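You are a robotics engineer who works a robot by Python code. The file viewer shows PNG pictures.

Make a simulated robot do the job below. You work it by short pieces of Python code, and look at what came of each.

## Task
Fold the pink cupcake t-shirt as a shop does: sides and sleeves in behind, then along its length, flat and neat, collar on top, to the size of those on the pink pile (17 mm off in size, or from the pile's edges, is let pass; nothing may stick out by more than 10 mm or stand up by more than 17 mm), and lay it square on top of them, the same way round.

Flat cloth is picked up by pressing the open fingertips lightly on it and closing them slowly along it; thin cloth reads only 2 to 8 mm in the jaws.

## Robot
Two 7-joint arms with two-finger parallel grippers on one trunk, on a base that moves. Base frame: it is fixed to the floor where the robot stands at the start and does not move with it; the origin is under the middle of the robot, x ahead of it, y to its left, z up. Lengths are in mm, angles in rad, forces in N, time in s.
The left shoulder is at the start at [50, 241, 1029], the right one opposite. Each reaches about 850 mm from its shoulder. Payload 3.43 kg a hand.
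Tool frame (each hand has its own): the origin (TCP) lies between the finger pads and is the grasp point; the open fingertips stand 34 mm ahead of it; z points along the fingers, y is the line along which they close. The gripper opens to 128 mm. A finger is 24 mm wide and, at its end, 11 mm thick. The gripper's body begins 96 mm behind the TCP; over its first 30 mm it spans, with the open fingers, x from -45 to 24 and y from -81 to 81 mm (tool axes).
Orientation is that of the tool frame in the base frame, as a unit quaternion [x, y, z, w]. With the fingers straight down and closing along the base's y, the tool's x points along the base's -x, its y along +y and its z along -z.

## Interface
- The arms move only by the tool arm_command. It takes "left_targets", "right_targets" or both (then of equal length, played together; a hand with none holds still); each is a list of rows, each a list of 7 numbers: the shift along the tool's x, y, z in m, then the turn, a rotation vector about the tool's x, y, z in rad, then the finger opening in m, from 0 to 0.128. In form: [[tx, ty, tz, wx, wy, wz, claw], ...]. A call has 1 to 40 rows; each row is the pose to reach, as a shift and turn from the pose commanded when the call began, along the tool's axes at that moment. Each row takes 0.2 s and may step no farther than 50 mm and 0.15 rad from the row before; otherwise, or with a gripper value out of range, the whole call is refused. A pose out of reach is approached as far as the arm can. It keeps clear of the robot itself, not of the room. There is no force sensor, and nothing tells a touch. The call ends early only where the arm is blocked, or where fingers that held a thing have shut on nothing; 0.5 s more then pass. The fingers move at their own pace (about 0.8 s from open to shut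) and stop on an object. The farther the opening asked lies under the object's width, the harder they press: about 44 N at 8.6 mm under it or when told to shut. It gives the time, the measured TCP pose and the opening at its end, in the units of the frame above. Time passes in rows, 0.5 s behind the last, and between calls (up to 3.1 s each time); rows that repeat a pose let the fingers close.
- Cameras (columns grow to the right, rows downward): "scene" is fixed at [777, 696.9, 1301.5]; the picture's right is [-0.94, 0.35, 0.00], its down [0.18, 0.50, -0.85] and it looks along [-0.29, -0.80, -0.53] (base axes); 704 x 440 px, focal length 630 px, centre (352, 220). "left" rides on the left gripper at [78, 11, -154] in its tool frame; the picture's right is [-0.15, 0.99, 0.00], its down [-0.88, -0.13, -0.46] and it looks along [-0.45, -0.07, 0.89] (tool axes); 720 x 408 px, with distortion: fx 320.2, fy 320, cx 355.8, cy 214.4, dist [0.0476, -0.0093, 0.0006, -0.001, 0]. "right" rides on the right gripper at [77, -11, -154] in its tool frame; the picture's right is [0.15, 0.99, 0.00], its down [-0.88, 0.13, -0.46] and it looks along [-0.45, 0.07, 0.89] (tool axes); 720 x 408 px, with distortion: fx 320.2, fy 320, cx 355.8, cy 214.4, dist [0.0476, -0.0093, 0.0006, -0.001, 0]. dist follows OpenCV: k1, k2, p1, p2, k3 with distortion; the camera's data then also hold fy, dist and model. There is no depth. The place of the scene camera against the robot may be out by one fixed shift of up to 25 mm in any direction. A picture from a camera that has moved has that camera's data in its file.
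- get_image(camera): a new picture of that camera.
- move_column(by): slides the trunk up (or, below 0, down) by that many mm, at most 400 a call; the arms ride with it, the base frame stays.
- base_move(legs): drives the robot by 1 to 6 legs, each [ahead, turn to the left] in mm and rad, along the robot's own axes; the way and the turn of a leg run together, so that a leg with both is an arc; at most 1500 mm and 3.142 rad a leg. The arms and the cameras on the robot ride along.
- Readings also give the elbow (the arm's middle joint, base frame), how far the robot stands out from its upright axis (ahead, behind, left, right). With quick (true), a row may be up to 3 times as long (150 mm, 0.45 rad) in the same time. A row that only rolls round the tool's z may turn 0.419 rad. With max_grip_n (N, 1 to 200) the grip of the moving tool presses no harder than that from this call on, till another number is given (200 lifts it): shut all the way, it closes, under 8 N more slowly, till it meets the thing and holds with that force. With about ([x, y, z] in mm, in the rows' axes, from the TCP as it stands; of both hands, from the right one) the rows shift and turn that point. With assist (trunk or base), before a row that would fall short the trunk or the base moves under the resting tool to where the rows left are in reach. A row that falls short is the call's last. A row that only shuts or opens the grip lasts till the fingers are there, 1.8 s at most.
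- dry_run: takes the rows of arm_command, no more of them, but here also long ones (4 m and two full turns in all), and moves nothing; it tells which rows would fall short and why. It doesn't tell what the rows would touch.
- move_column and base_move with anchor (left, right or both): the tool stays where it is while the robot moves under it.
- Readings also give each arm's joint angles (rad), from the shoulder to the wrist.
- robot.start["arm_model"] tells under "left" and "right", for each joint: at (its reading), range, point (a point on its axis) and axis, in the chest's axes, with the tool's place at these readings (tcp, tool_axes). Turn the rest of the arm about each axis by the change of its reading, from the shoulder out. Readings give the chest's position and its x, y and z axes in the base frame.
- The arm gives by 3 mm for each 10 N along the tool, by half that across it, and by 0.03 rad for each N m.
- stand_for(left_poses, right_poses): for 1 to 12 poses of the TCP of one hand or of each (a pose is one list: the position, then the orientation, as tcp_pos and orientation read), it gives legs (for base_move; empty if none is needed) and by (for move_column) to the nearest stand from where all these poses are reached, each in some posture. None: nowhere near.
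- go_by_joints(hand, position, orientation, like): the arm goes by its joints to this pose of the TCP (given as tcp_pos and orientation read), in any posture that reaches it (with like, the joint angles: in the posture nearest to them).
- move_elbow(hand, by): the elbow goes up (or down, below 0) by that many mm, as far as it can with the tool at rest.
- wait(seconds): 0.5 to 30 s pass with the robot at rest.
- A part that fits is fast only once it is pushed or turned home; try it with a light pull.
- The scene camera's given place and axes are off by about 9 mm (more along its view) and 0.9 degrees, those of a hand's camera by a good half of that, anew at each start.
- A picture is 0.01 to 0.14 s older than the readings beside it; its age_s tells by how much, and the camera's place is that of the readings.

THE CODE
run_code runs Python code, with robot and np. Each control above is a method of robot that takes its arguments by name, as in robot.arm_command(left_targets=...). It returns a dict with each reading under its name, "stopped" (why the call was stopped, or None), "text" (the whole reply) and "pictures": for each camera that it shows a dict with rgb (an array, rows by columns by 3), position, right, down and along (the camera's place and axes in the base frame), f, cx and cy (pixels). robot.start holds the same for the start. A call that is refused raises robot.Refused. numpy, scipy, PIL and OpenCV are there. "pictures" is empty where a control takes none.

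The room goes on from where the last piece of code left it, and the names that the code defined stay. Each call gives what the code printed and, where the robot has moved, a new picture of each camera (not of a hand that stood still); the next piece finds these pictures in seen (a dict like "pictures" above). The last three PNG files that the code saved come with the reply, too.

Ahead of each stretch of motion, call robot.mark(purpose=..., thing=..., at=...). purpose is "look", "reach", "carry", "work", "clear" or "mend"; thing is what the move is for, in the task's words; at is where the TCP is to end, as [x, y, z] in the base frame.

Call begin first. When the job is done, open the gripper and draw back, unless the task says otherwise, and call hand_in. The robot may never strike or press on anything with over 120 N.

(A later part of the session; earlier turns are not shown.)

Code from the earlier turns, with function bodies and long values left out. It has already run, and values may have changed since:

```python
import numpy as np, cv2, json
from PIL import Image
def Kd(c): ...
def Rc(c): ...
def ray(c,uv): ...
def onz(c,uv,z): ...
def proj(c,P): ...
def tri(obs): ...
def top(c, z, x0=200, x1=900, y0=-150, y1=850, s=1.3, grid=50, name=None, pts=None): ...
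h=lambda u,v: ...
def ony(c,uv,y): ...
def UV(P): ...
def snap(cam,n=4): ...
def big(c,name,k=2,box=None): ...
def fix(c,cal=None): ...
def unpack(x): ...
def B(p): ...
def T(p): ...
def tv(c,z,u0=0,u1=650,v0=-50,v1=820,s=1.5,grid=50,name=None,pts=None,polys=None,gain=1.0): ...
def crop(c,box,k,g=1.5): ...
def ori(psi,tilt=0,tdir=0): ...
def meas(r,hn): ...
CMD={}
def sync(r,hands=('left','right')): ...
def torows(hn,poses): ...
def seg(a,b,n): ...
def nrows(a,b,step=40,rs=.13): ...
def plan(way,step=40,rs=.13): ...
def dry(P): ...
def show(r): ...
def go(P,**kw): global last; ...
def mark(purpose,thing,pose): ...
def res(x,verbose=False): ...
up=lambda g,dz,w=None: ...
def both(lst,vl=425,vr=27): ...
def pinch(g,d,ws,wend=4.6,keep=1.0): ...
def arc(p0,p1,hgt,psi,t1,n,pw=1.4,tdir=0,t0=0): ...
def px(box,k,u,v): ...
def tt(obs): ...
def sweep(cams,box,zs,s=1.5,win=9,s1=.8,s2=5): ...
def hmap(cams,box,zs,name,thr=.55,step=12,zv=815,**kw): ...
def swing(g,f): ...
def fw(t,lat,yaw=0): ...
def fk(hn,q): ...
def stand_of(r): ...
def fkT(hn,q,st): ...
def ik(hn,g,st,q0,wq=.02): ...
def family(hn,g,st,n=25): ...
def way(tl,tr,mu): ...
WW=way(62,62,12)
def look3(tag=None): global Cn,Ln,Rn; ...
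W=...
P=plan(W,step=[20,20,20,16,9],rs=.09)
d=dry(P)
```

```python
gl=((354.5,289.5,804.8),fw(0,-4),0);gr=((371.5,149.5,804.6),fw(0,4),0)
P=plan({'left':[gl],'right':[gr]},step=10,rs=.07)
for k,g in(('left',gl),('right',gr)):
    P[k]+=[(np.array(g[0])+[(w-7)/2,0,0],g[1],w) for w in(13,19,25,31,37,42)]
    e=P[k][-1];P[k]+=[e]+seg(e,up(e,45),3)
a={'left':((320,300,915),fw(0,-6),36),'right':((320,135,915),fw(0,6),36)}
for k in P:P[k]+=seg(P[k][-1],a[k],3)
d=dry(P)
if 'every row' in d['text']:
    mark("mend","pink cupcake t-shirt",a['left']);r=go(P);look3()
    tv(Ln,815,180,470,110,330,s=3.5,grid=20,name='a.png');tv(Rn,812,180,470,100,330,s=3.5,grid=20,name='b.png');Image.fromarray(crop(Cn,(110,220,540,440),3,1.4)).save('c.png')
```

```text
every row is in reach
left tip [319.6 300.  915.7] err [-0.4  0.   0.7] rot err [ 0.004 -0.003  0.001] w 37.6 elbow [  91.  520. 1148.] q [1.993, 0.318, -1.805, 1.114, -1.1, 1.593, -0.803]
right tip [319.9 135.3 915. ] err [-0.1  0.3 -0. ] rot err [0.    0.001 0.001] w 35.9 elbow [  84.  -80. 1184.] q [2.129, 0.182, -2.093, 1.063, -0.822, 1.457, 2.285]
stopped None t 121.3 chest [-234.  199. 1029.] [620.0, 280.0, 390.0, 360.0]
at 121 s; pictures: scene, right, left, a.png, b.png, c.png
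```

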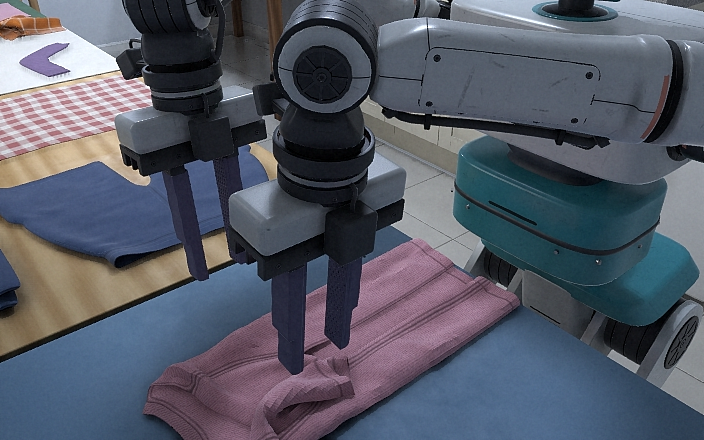

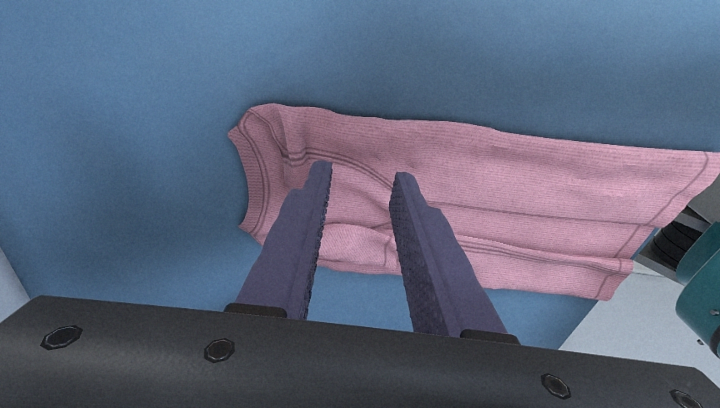

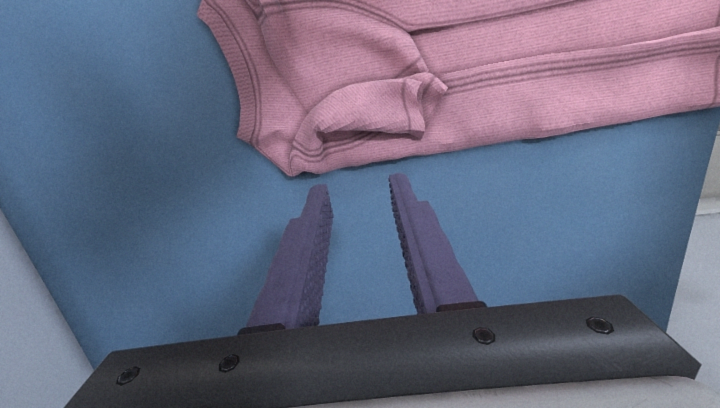

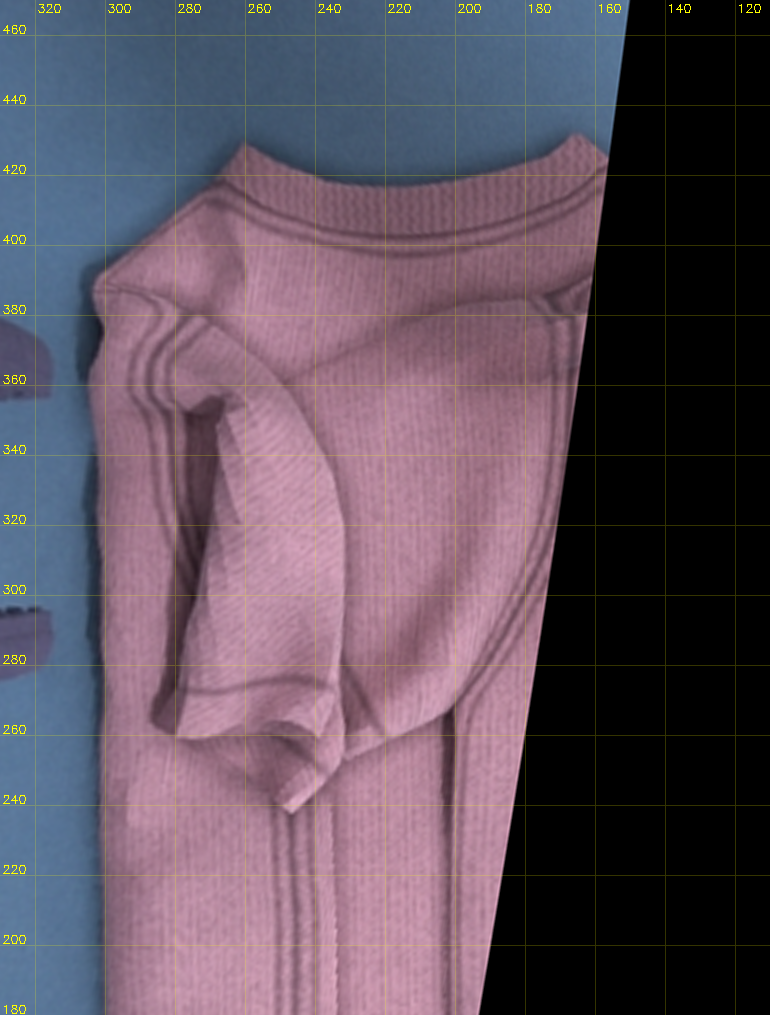

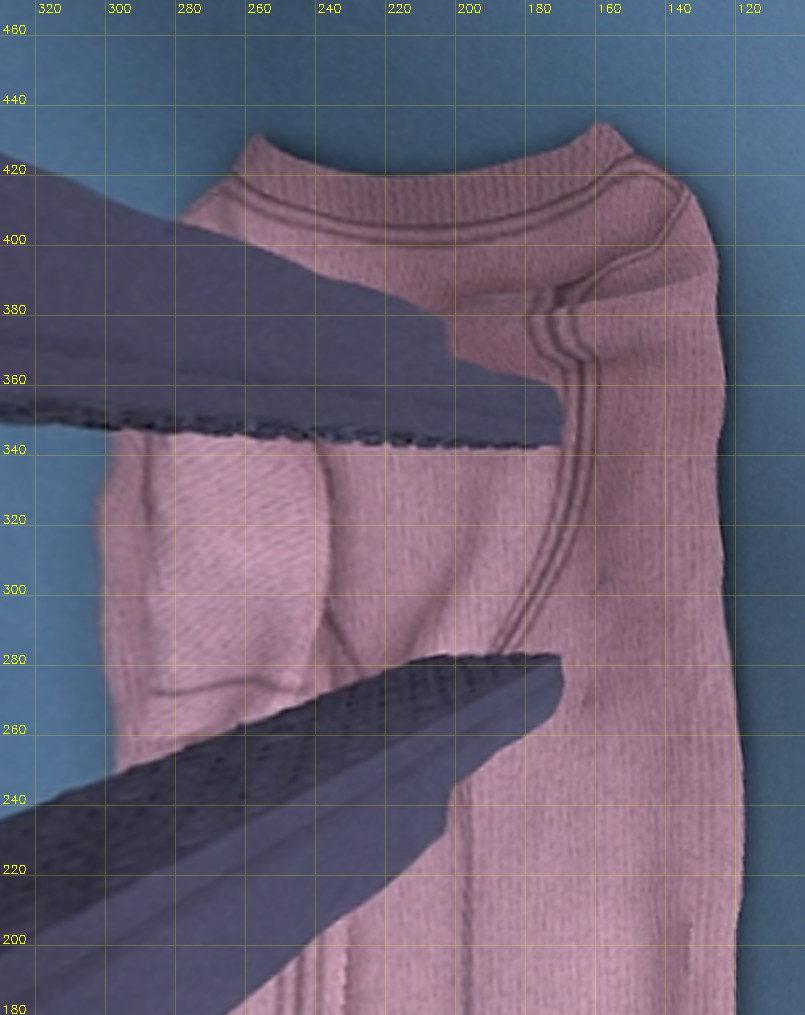

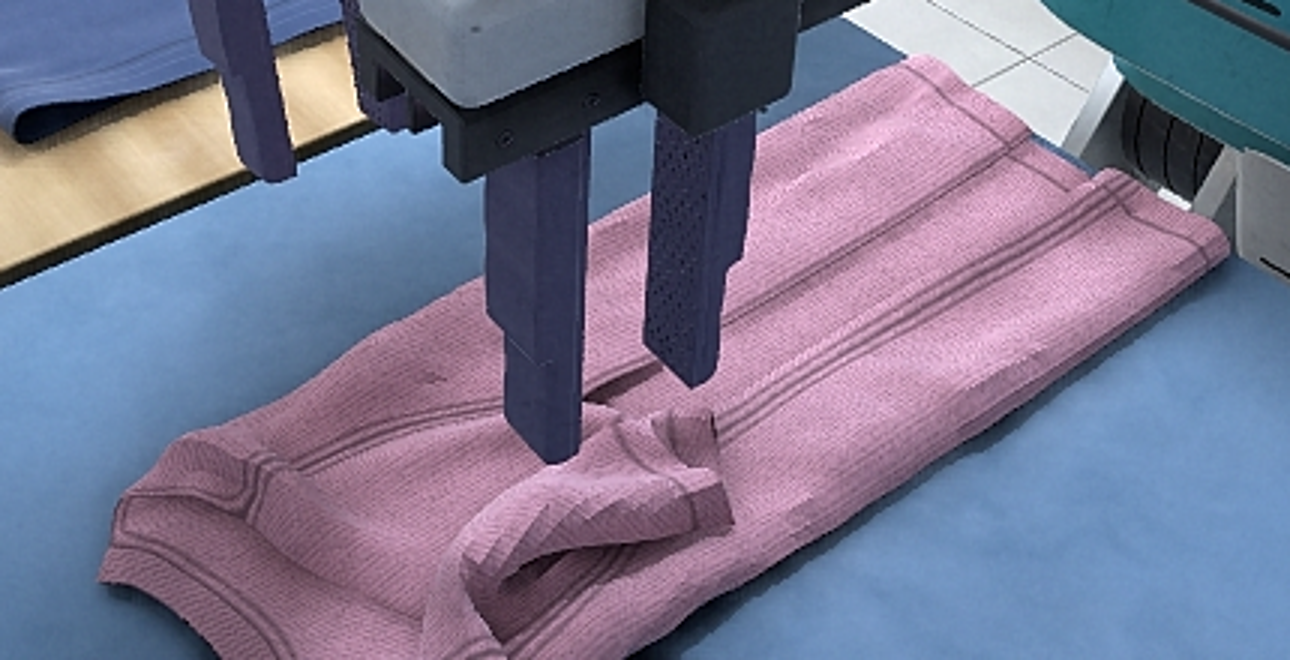

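```python
L17=snap('left',6);R17=snap('right',6);C17=snap('scene',6)
Image.fromarray(crop(L17,(280,50,470,190),7,1.2)).save('a.png');Image.fromarray(crop(C17,(240,335,380,440),9,1.5)).save('b.png')
hmap([L17,R17,C17],(210,440,110,320),np.arange(798,850,1.5),'c.png',step=10,zv=820,win=7)
```

```text
at 121 s; pictures: a.png, b.png, c.png
```

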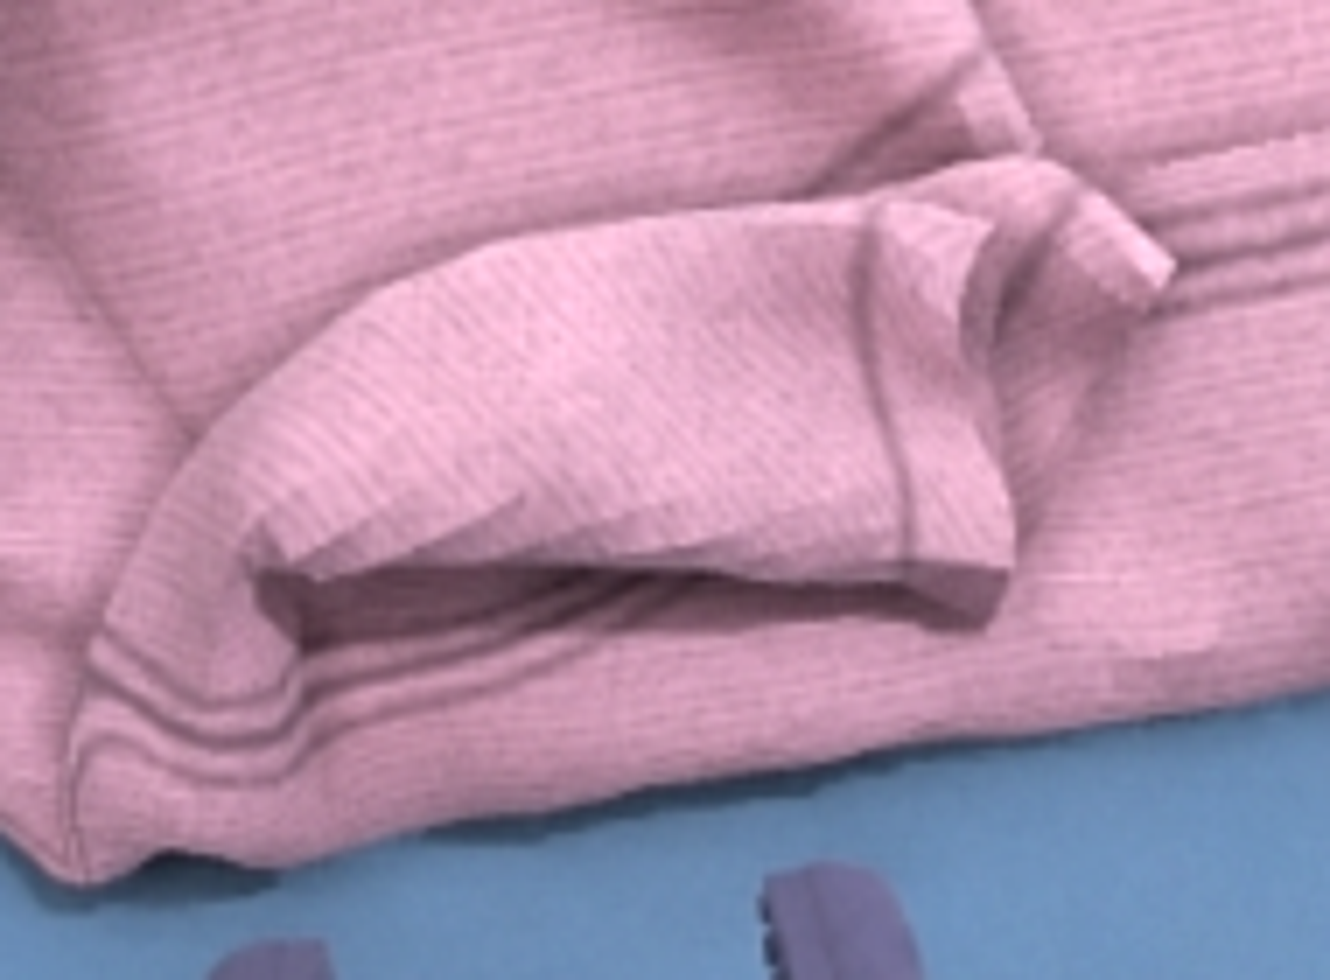

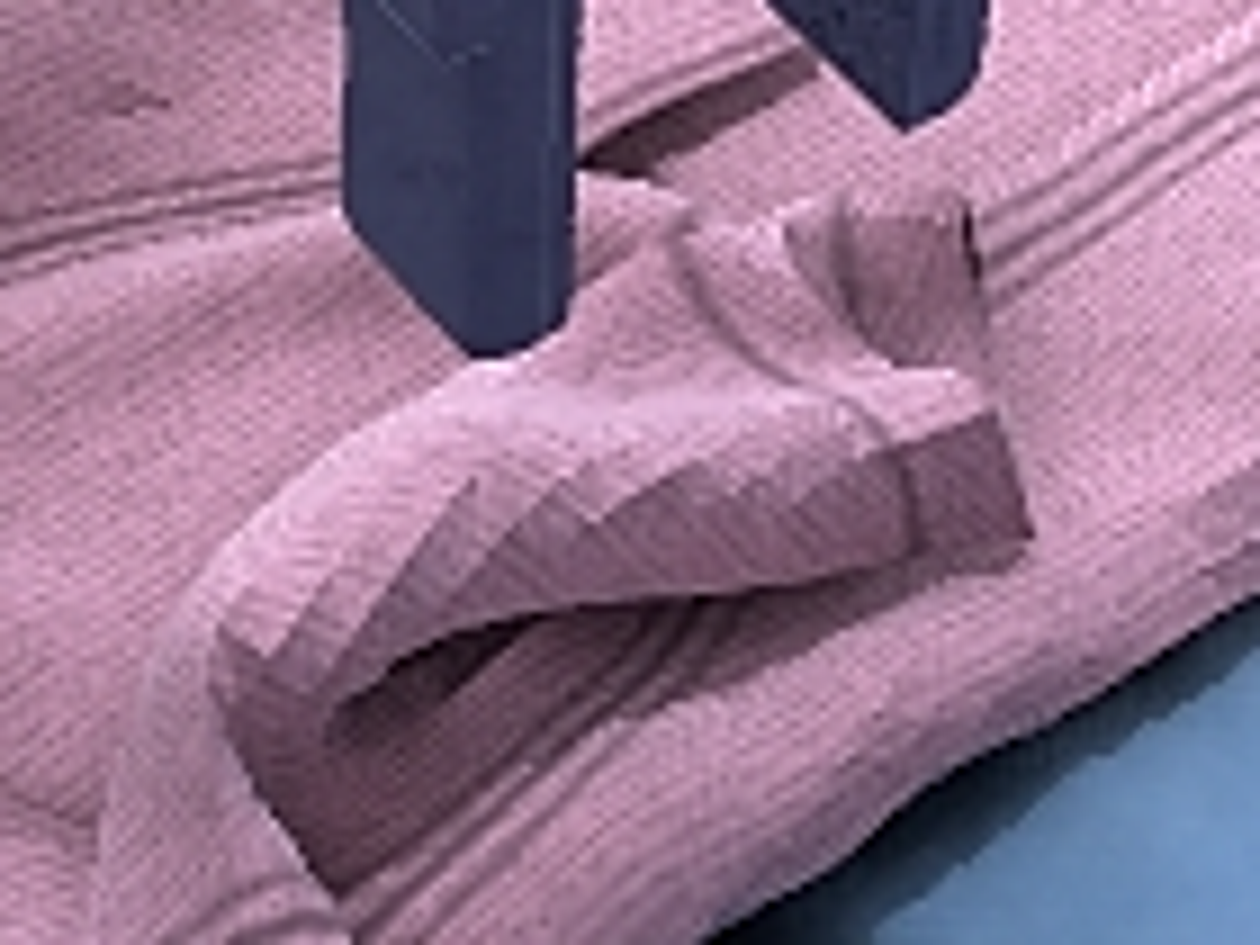

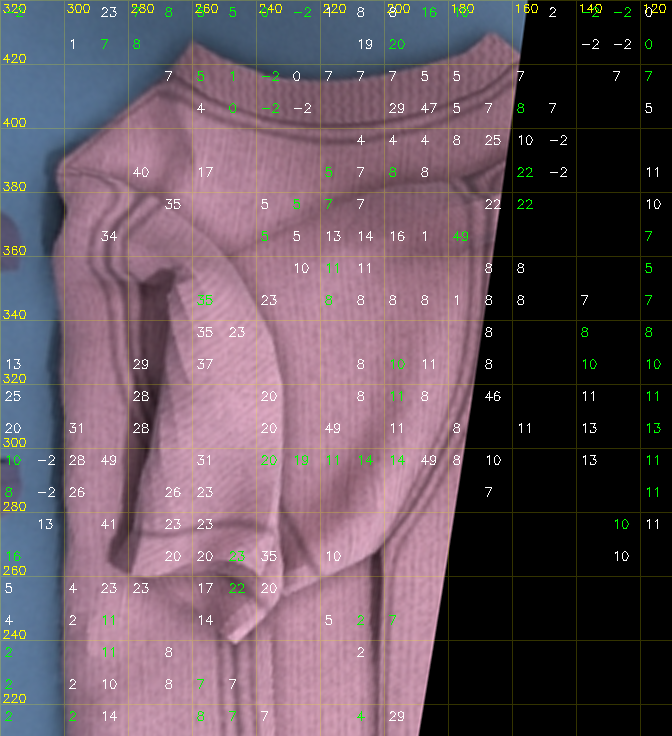

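```python
g0=((285,252,850),ori(-180),32);g1=((285,252,815.5),ori(-180),32)
gr=((330,55,915),fw(0,6),36)
P=plan({'left':[g0,g1],'right':[gr,gr]},step=[30,10],rs=.145)
P['left']+=[(np.array(g1[0])+[0,(32-max(w,4))*.1,0],g1[1],w) for w in(28,24,20,16,12.5,0,0)];P['right']+=[gr]*7
d=dry(P)
if 'every row' in d['text']:
    mark("mend","pink cupcake t-shirt",g1);r=go(P)
    r=go(plan({'left':[((290,247,838),ori(-172),0)]},step=8));look3()
    big(Ln,'a.png');big(Rn,'b.png');Image.fromarray(crop(Cn,(110,220,540,440),3,1.4)).save('c.png')
```

```text
every row is in reach
left tip [285.2 255.1 815.9] err [0.2 0.3 0.4] rot err [ 0.002 -0.002 -0.001] w 6.5 elbow [ 113.  501. 1095.] q [1.799, 0.255, -1.74, 1.311, -1.33, 1.524, -2.115]
right tip [330.2  54.9 915. ] err [ 0.2 -0.1 -0. ] rot err [0.    0.001 0.001] w 35.9 elbow [  72. -128. 1184.] q [2.152, 0.342, -2.15, 1.108, -0.841, 1.471, 2.159]
stopped None t 136.7 chest [-234.  199. 1029.] [630.0, 280.0, 370.0, 400.0]
left tip [289.6 246.6 837.8] err [-0.4 -0.4 -0.2] rot err [ 0.002 -0.    -0.004] w 6.3 elbow [ 113.  488. 1105.] q [1.831, 0.216, -1.726, 1.246, -1.3, 1.562, -2.002]
right tip [330.3  55.  915. ] err [ 0.3 -0.  -0. ] rot err [0.    0.001 0.001] w 35.9 elbow [  72. -128. 1184.] q [2.152, 0.342, -2.15, 1.108, -0.841, 1.471, 2.159]
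stopped None t 138.0 chest [-234.  199. 1029.] [630.0, 280.0, 360.0, 400.0]
at 138 s; pictures: scene, right, left, a.png, b.png, c.png
```

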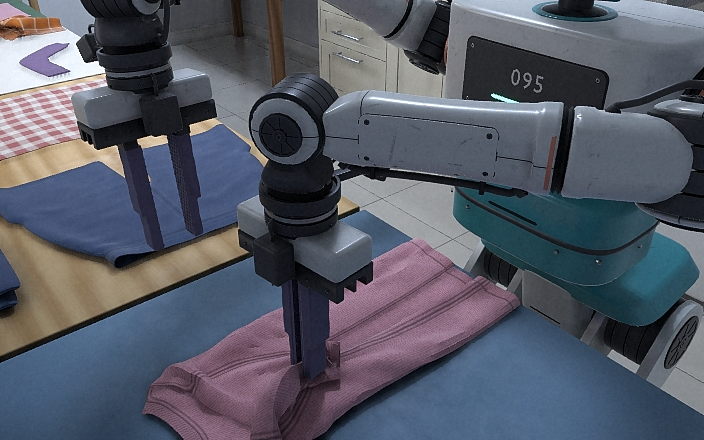

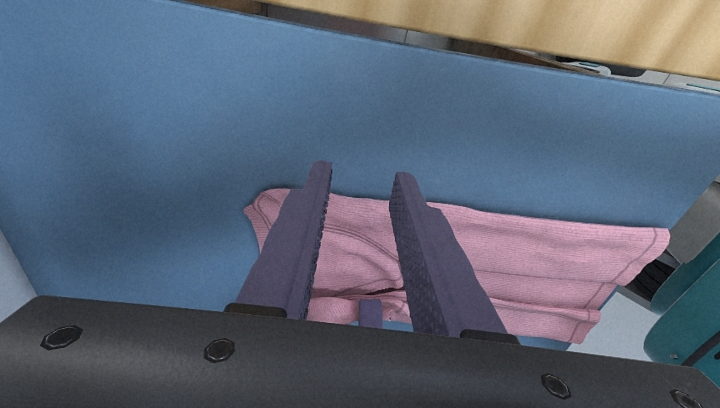

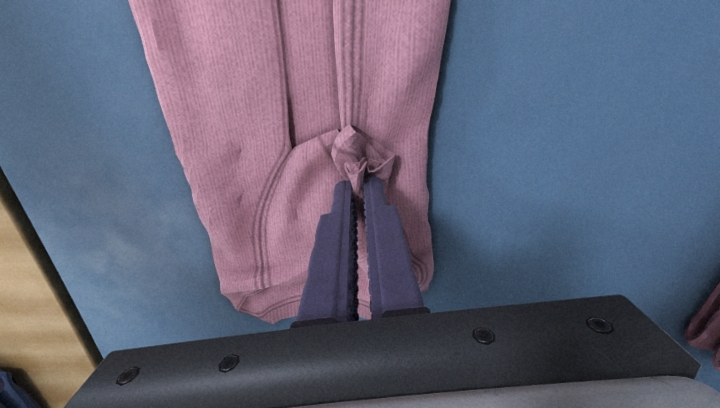

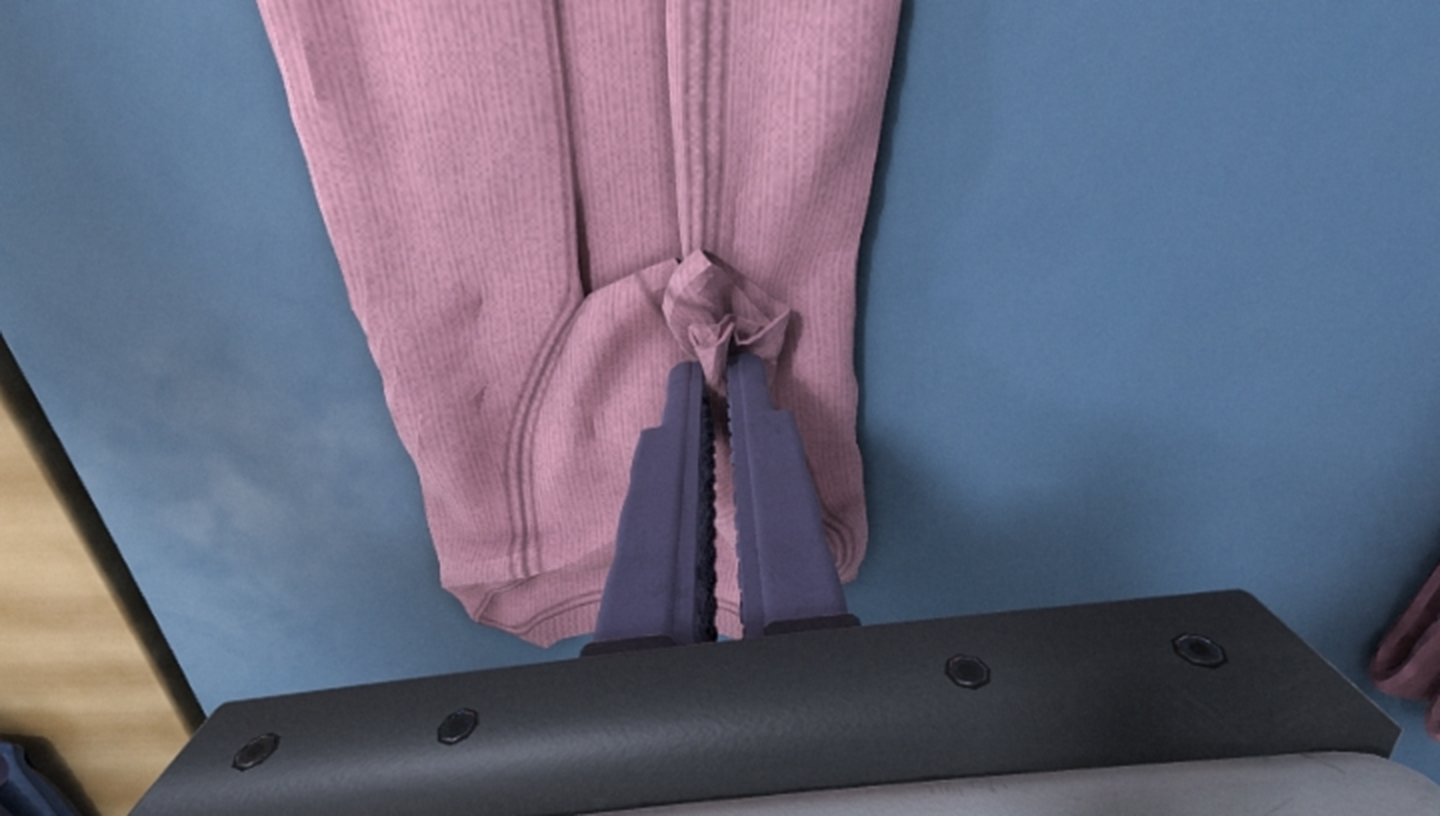

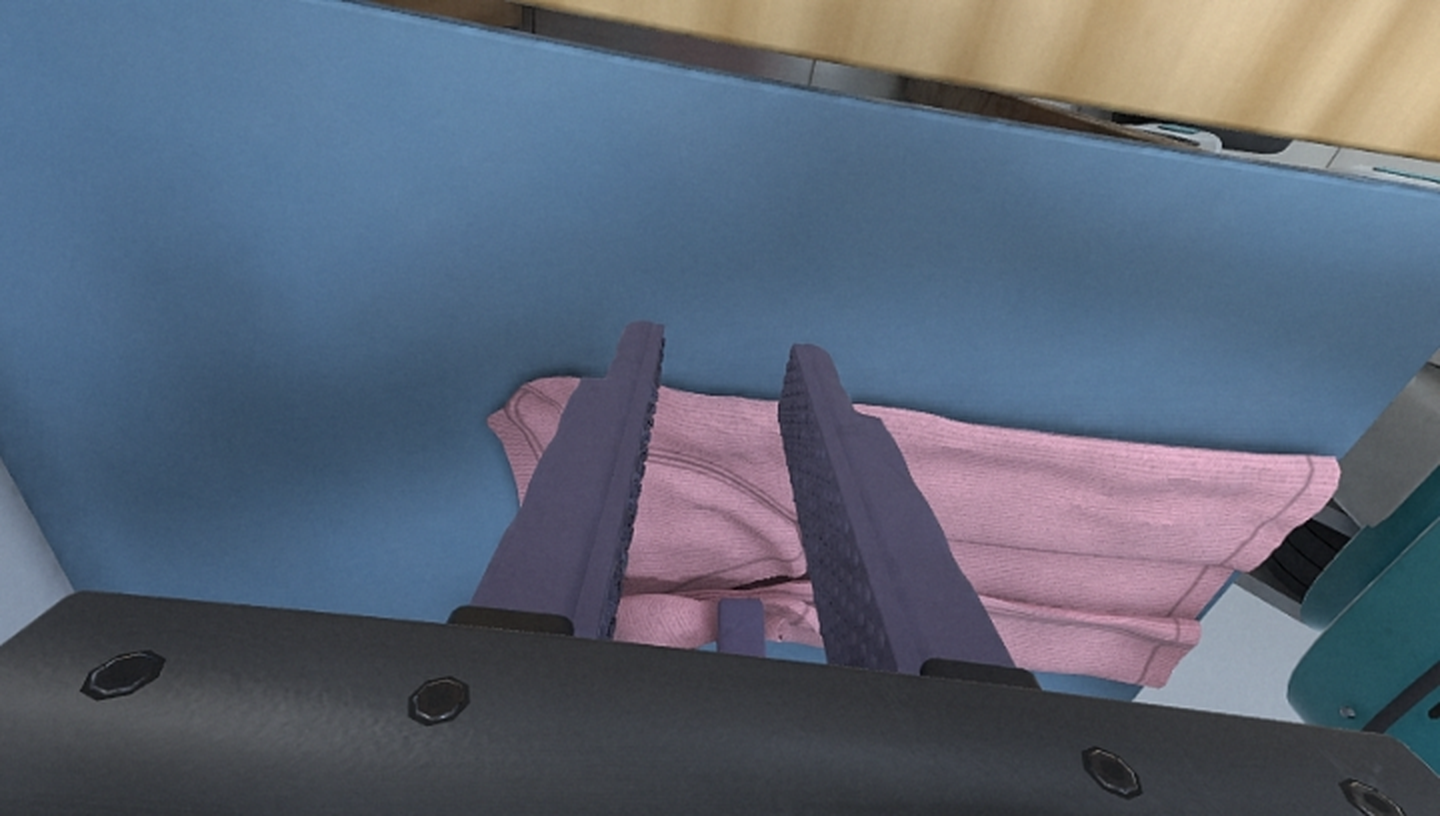

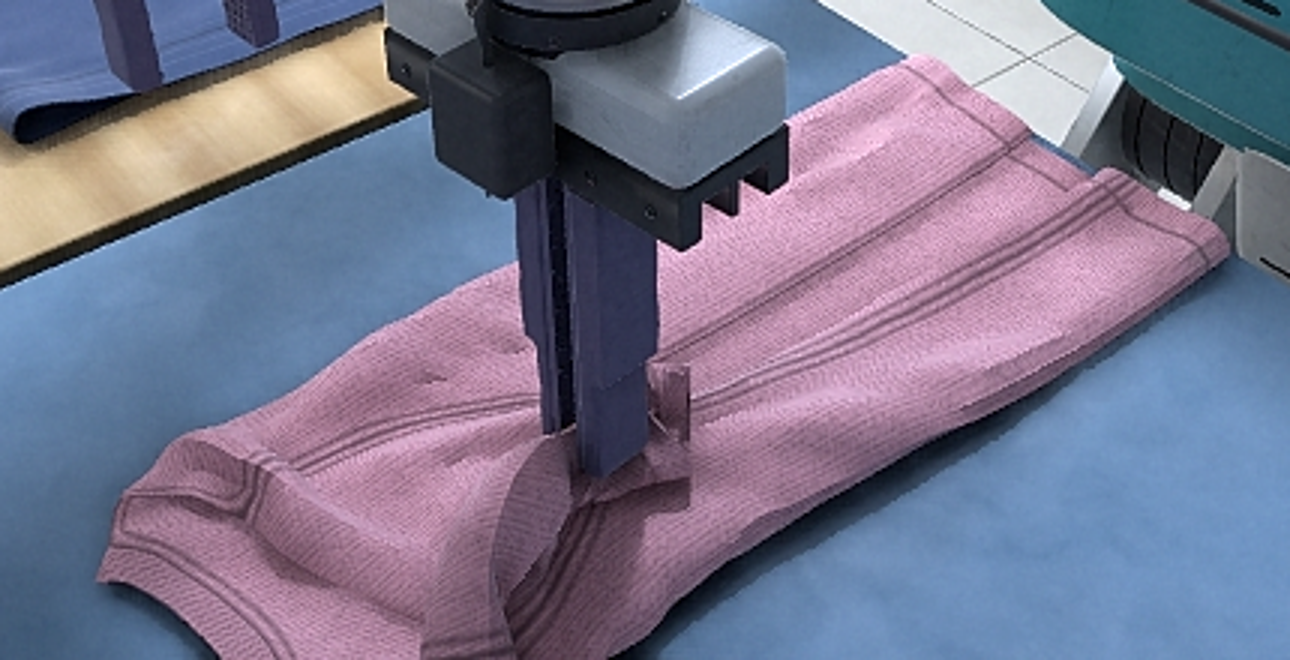

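```python
L18=snap('left',6);R18=snap('right',6);C18=snap('scene',6)
Image.fromarray(crop(L18,(300,90,440,220),8,1.3)).save('a.png');Image.fromarray(crop(C18,(240,325,390,440),8,1.7)).save('b.png');Image.fromarray(crop(R18,(295,265,470,335),8,1.3)).save('c.png')
```

```text
at 138 s; pictures: a.png, b.png, c.png
```

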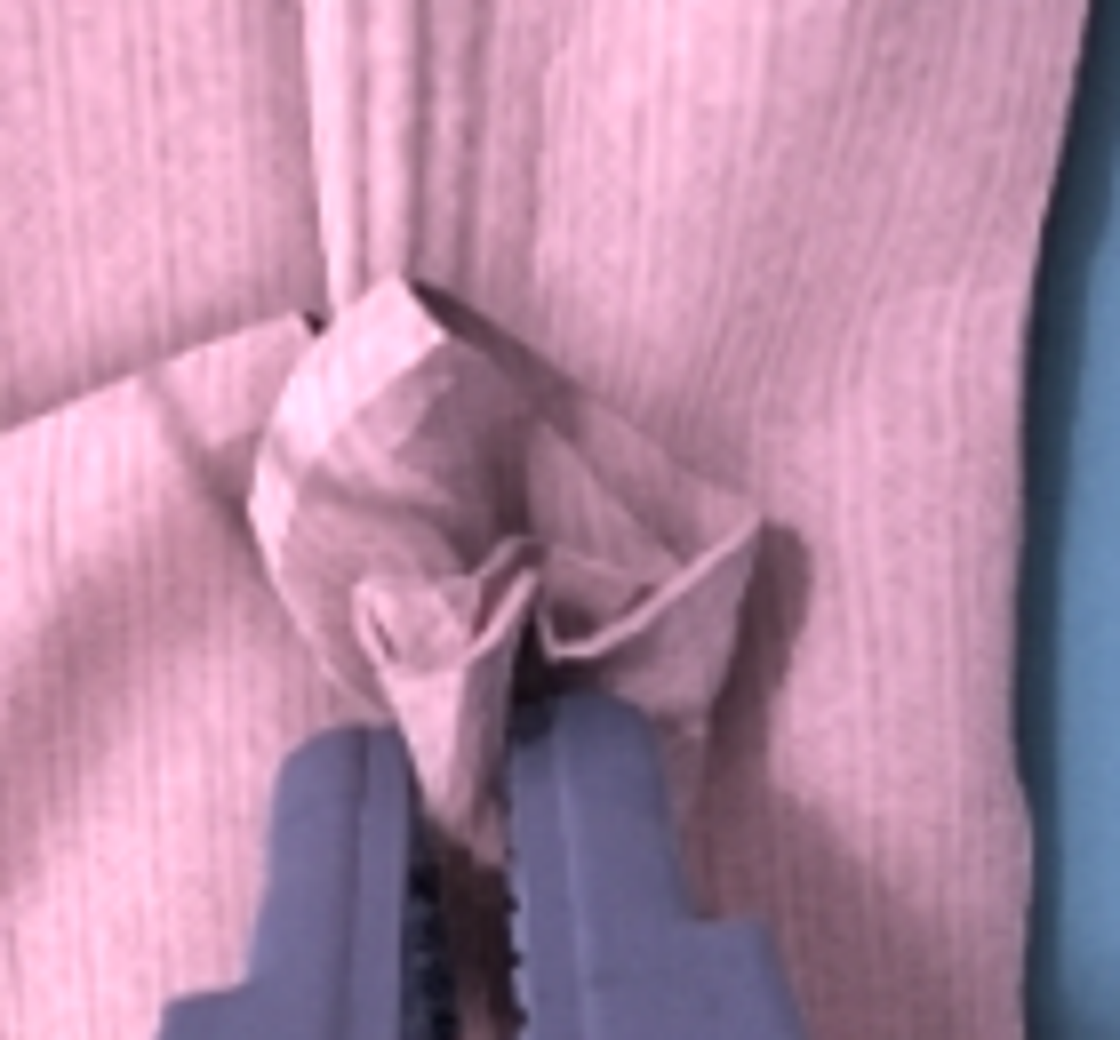

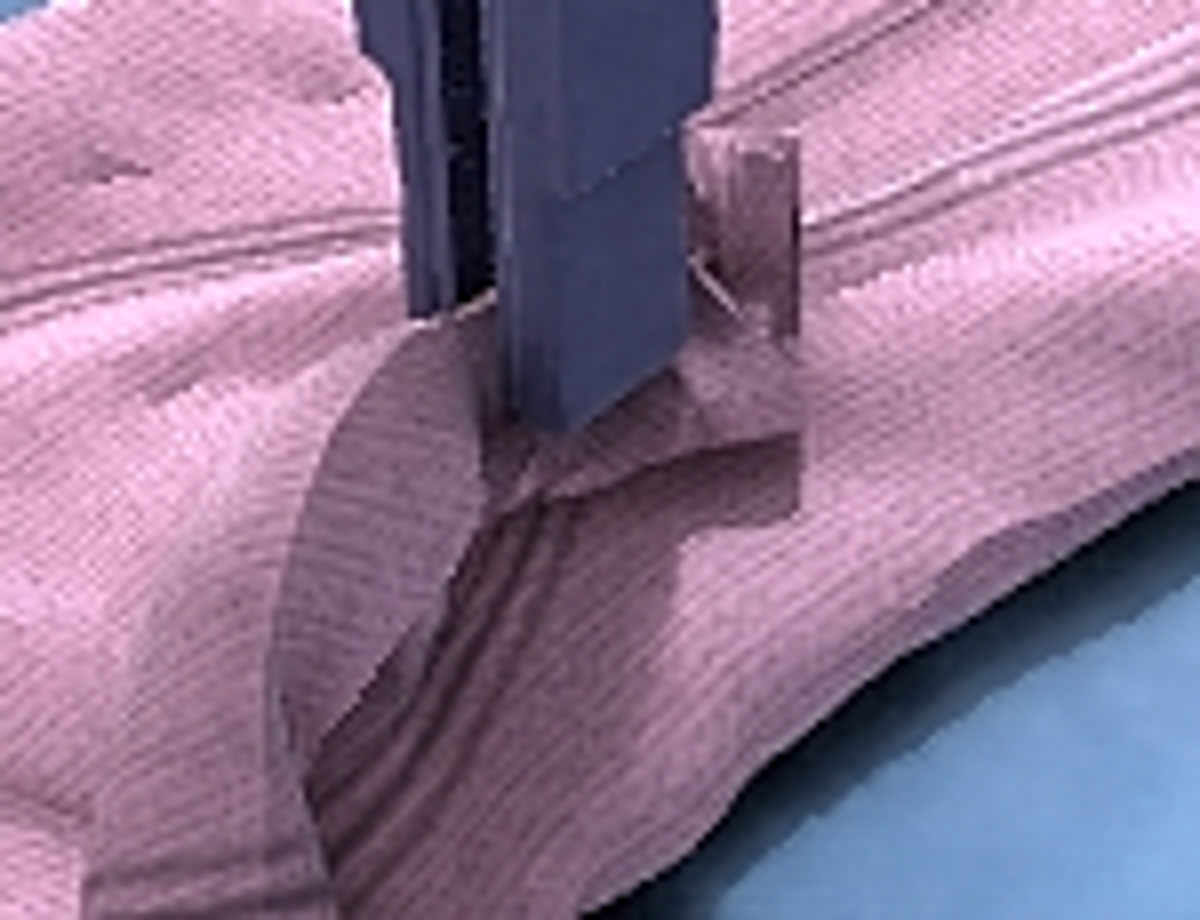

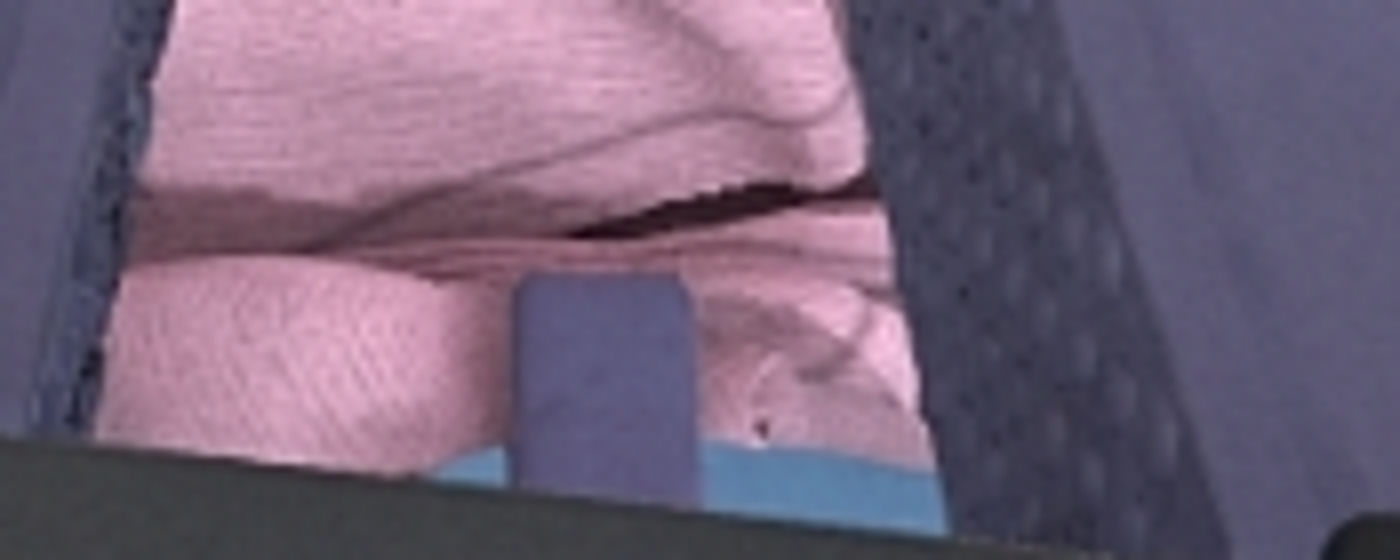

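```python
W={'left':[((285,254,821),ori(-178),0),((285,245,819.5),ori(-178),24),((298,219,818.5),ori(-160),24),((316,196,818),ori(-142),24),((329,180,818.5),ori(-130),24),((322,195,875),ori(-120),24)]}
P=plan(W,step=[9,3,8,8,8,20],rs=.1);d=dry(P)
if 'every row' in d['text']:
    mark("mend","pink cupcake t-shirt",W['left'][-1]);r=go(P);look3()
    big(Ln,'a.png');tv(Rn,812,180,470,100,330,s=3.5,grid=20,name='b.png');Image.fromarray(crop(Cn,(110,220,540,440),3,1.4)).save('c.png')
```

```text
every row is in reach
left tip [322.2 194.5 875.4] err [ 0.2 -0.5  0.4] rot err [ 0.002 -0.006 -0.007] w 24.5 elbow [ 110.  408. 1119.] q [1.878, -0.047, -1.754, 0.829, -1.216, 1.635, -1.246]
right tip [330.3  54.8 914.8] err [ 0.3 -0.2 -0.2] rot err [0.    0.001 0.001] w 35.9 elbow [  72. -128. 1183.] q [2.152, 0.34, -2.149, 1.107, -0.841, 1.473, 2.159]
stopped None t 142.7 chest [-234.  199. 1029.] [630.0, 280.0, 290.0, 400.0]
at 143 s; pictures: scene, left, a.png, b.png, c.png
```

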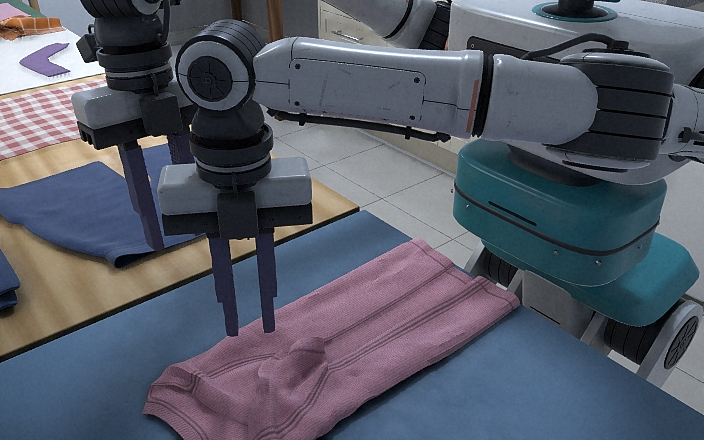

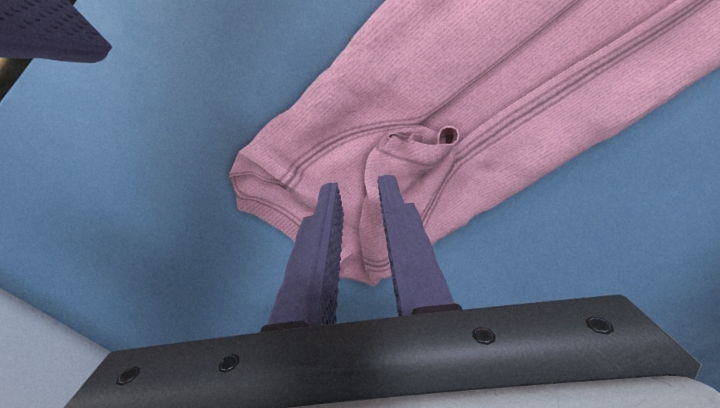

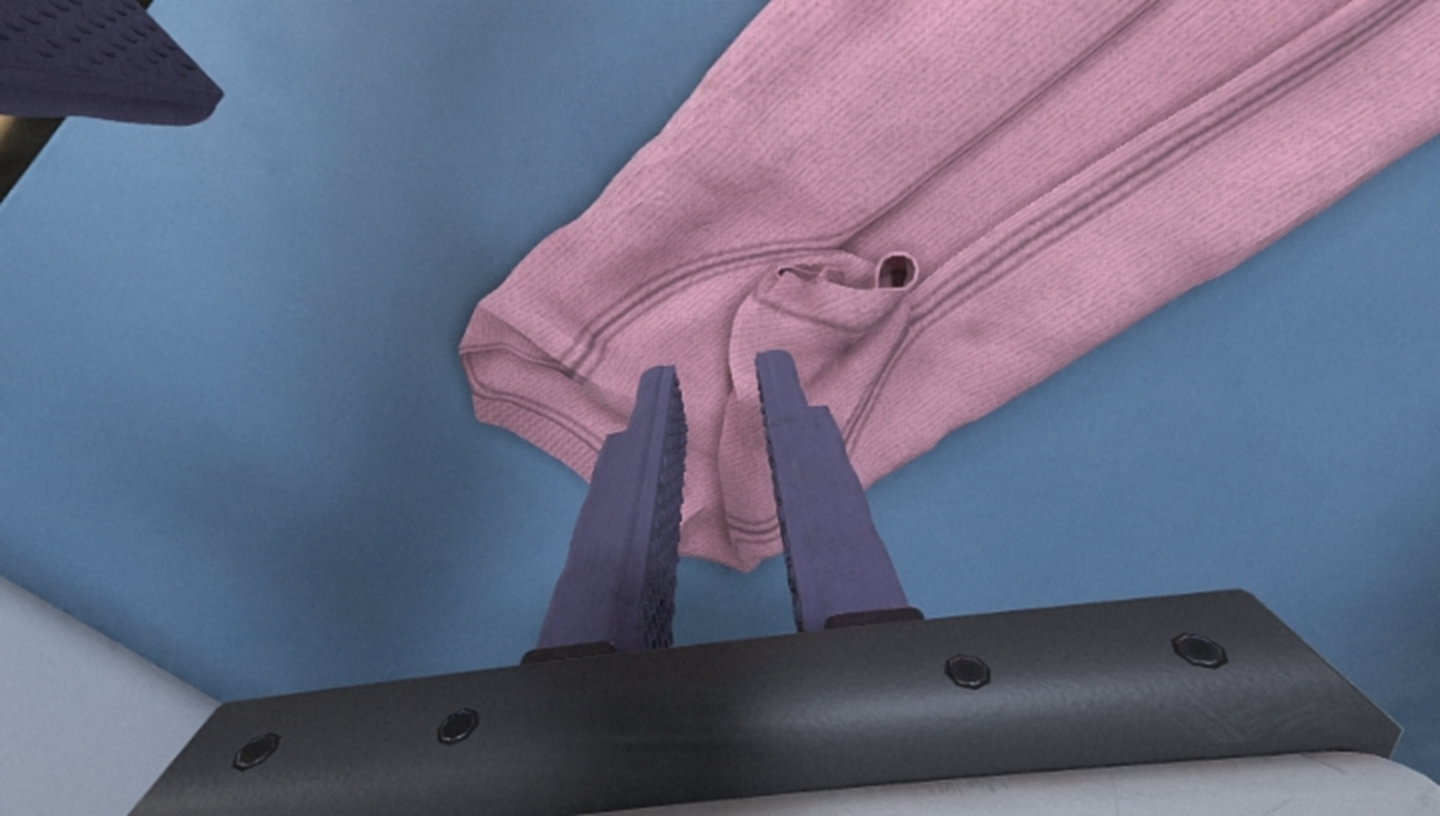

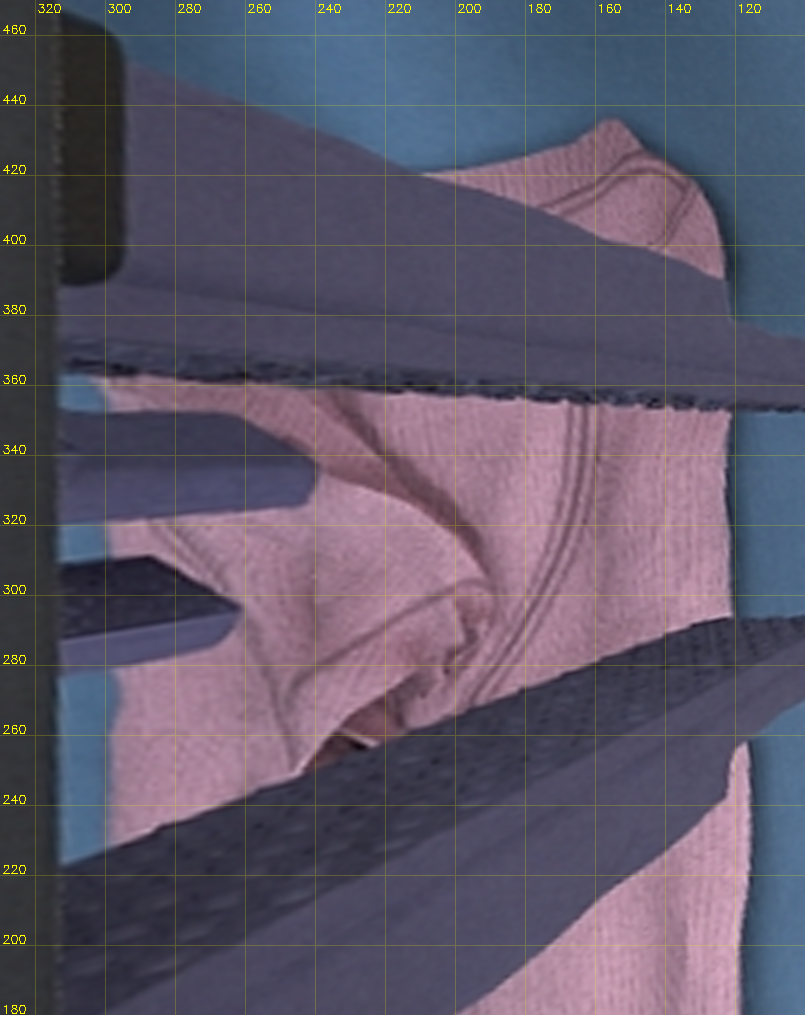

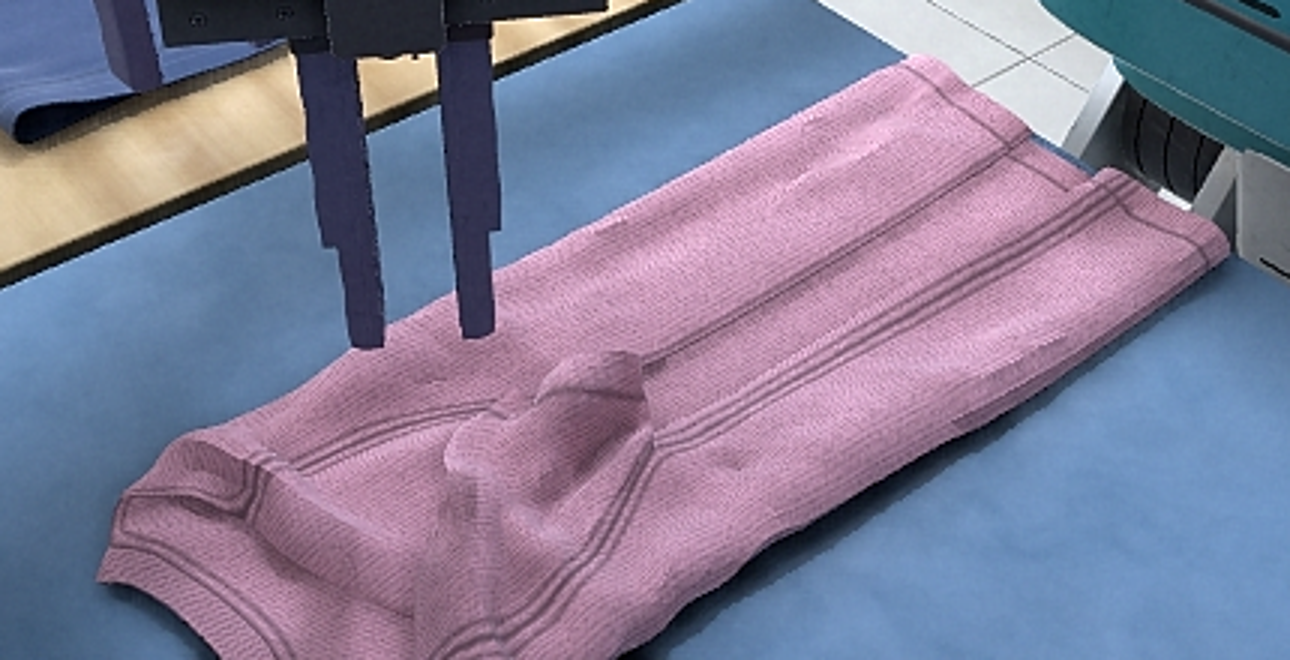

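```python
L19=snap('left',6);R19=snap('right',6);C19=snap('scene',6)
Image.fromarray(crop(L19,(220,100,480,295),5,1.25)).save('a.png');Image.fromarray(crop(C19,(135,325,365,440),6,1.6)).save('b.png')
hmap([L19,R19,C19],(210,440,110,320),np.arange(798,850,1.5),'c.png',step=10,zv=818,win=7,thr=.5)
```

```text
at 143 s; pictures: a.png, b.png, c.png
```

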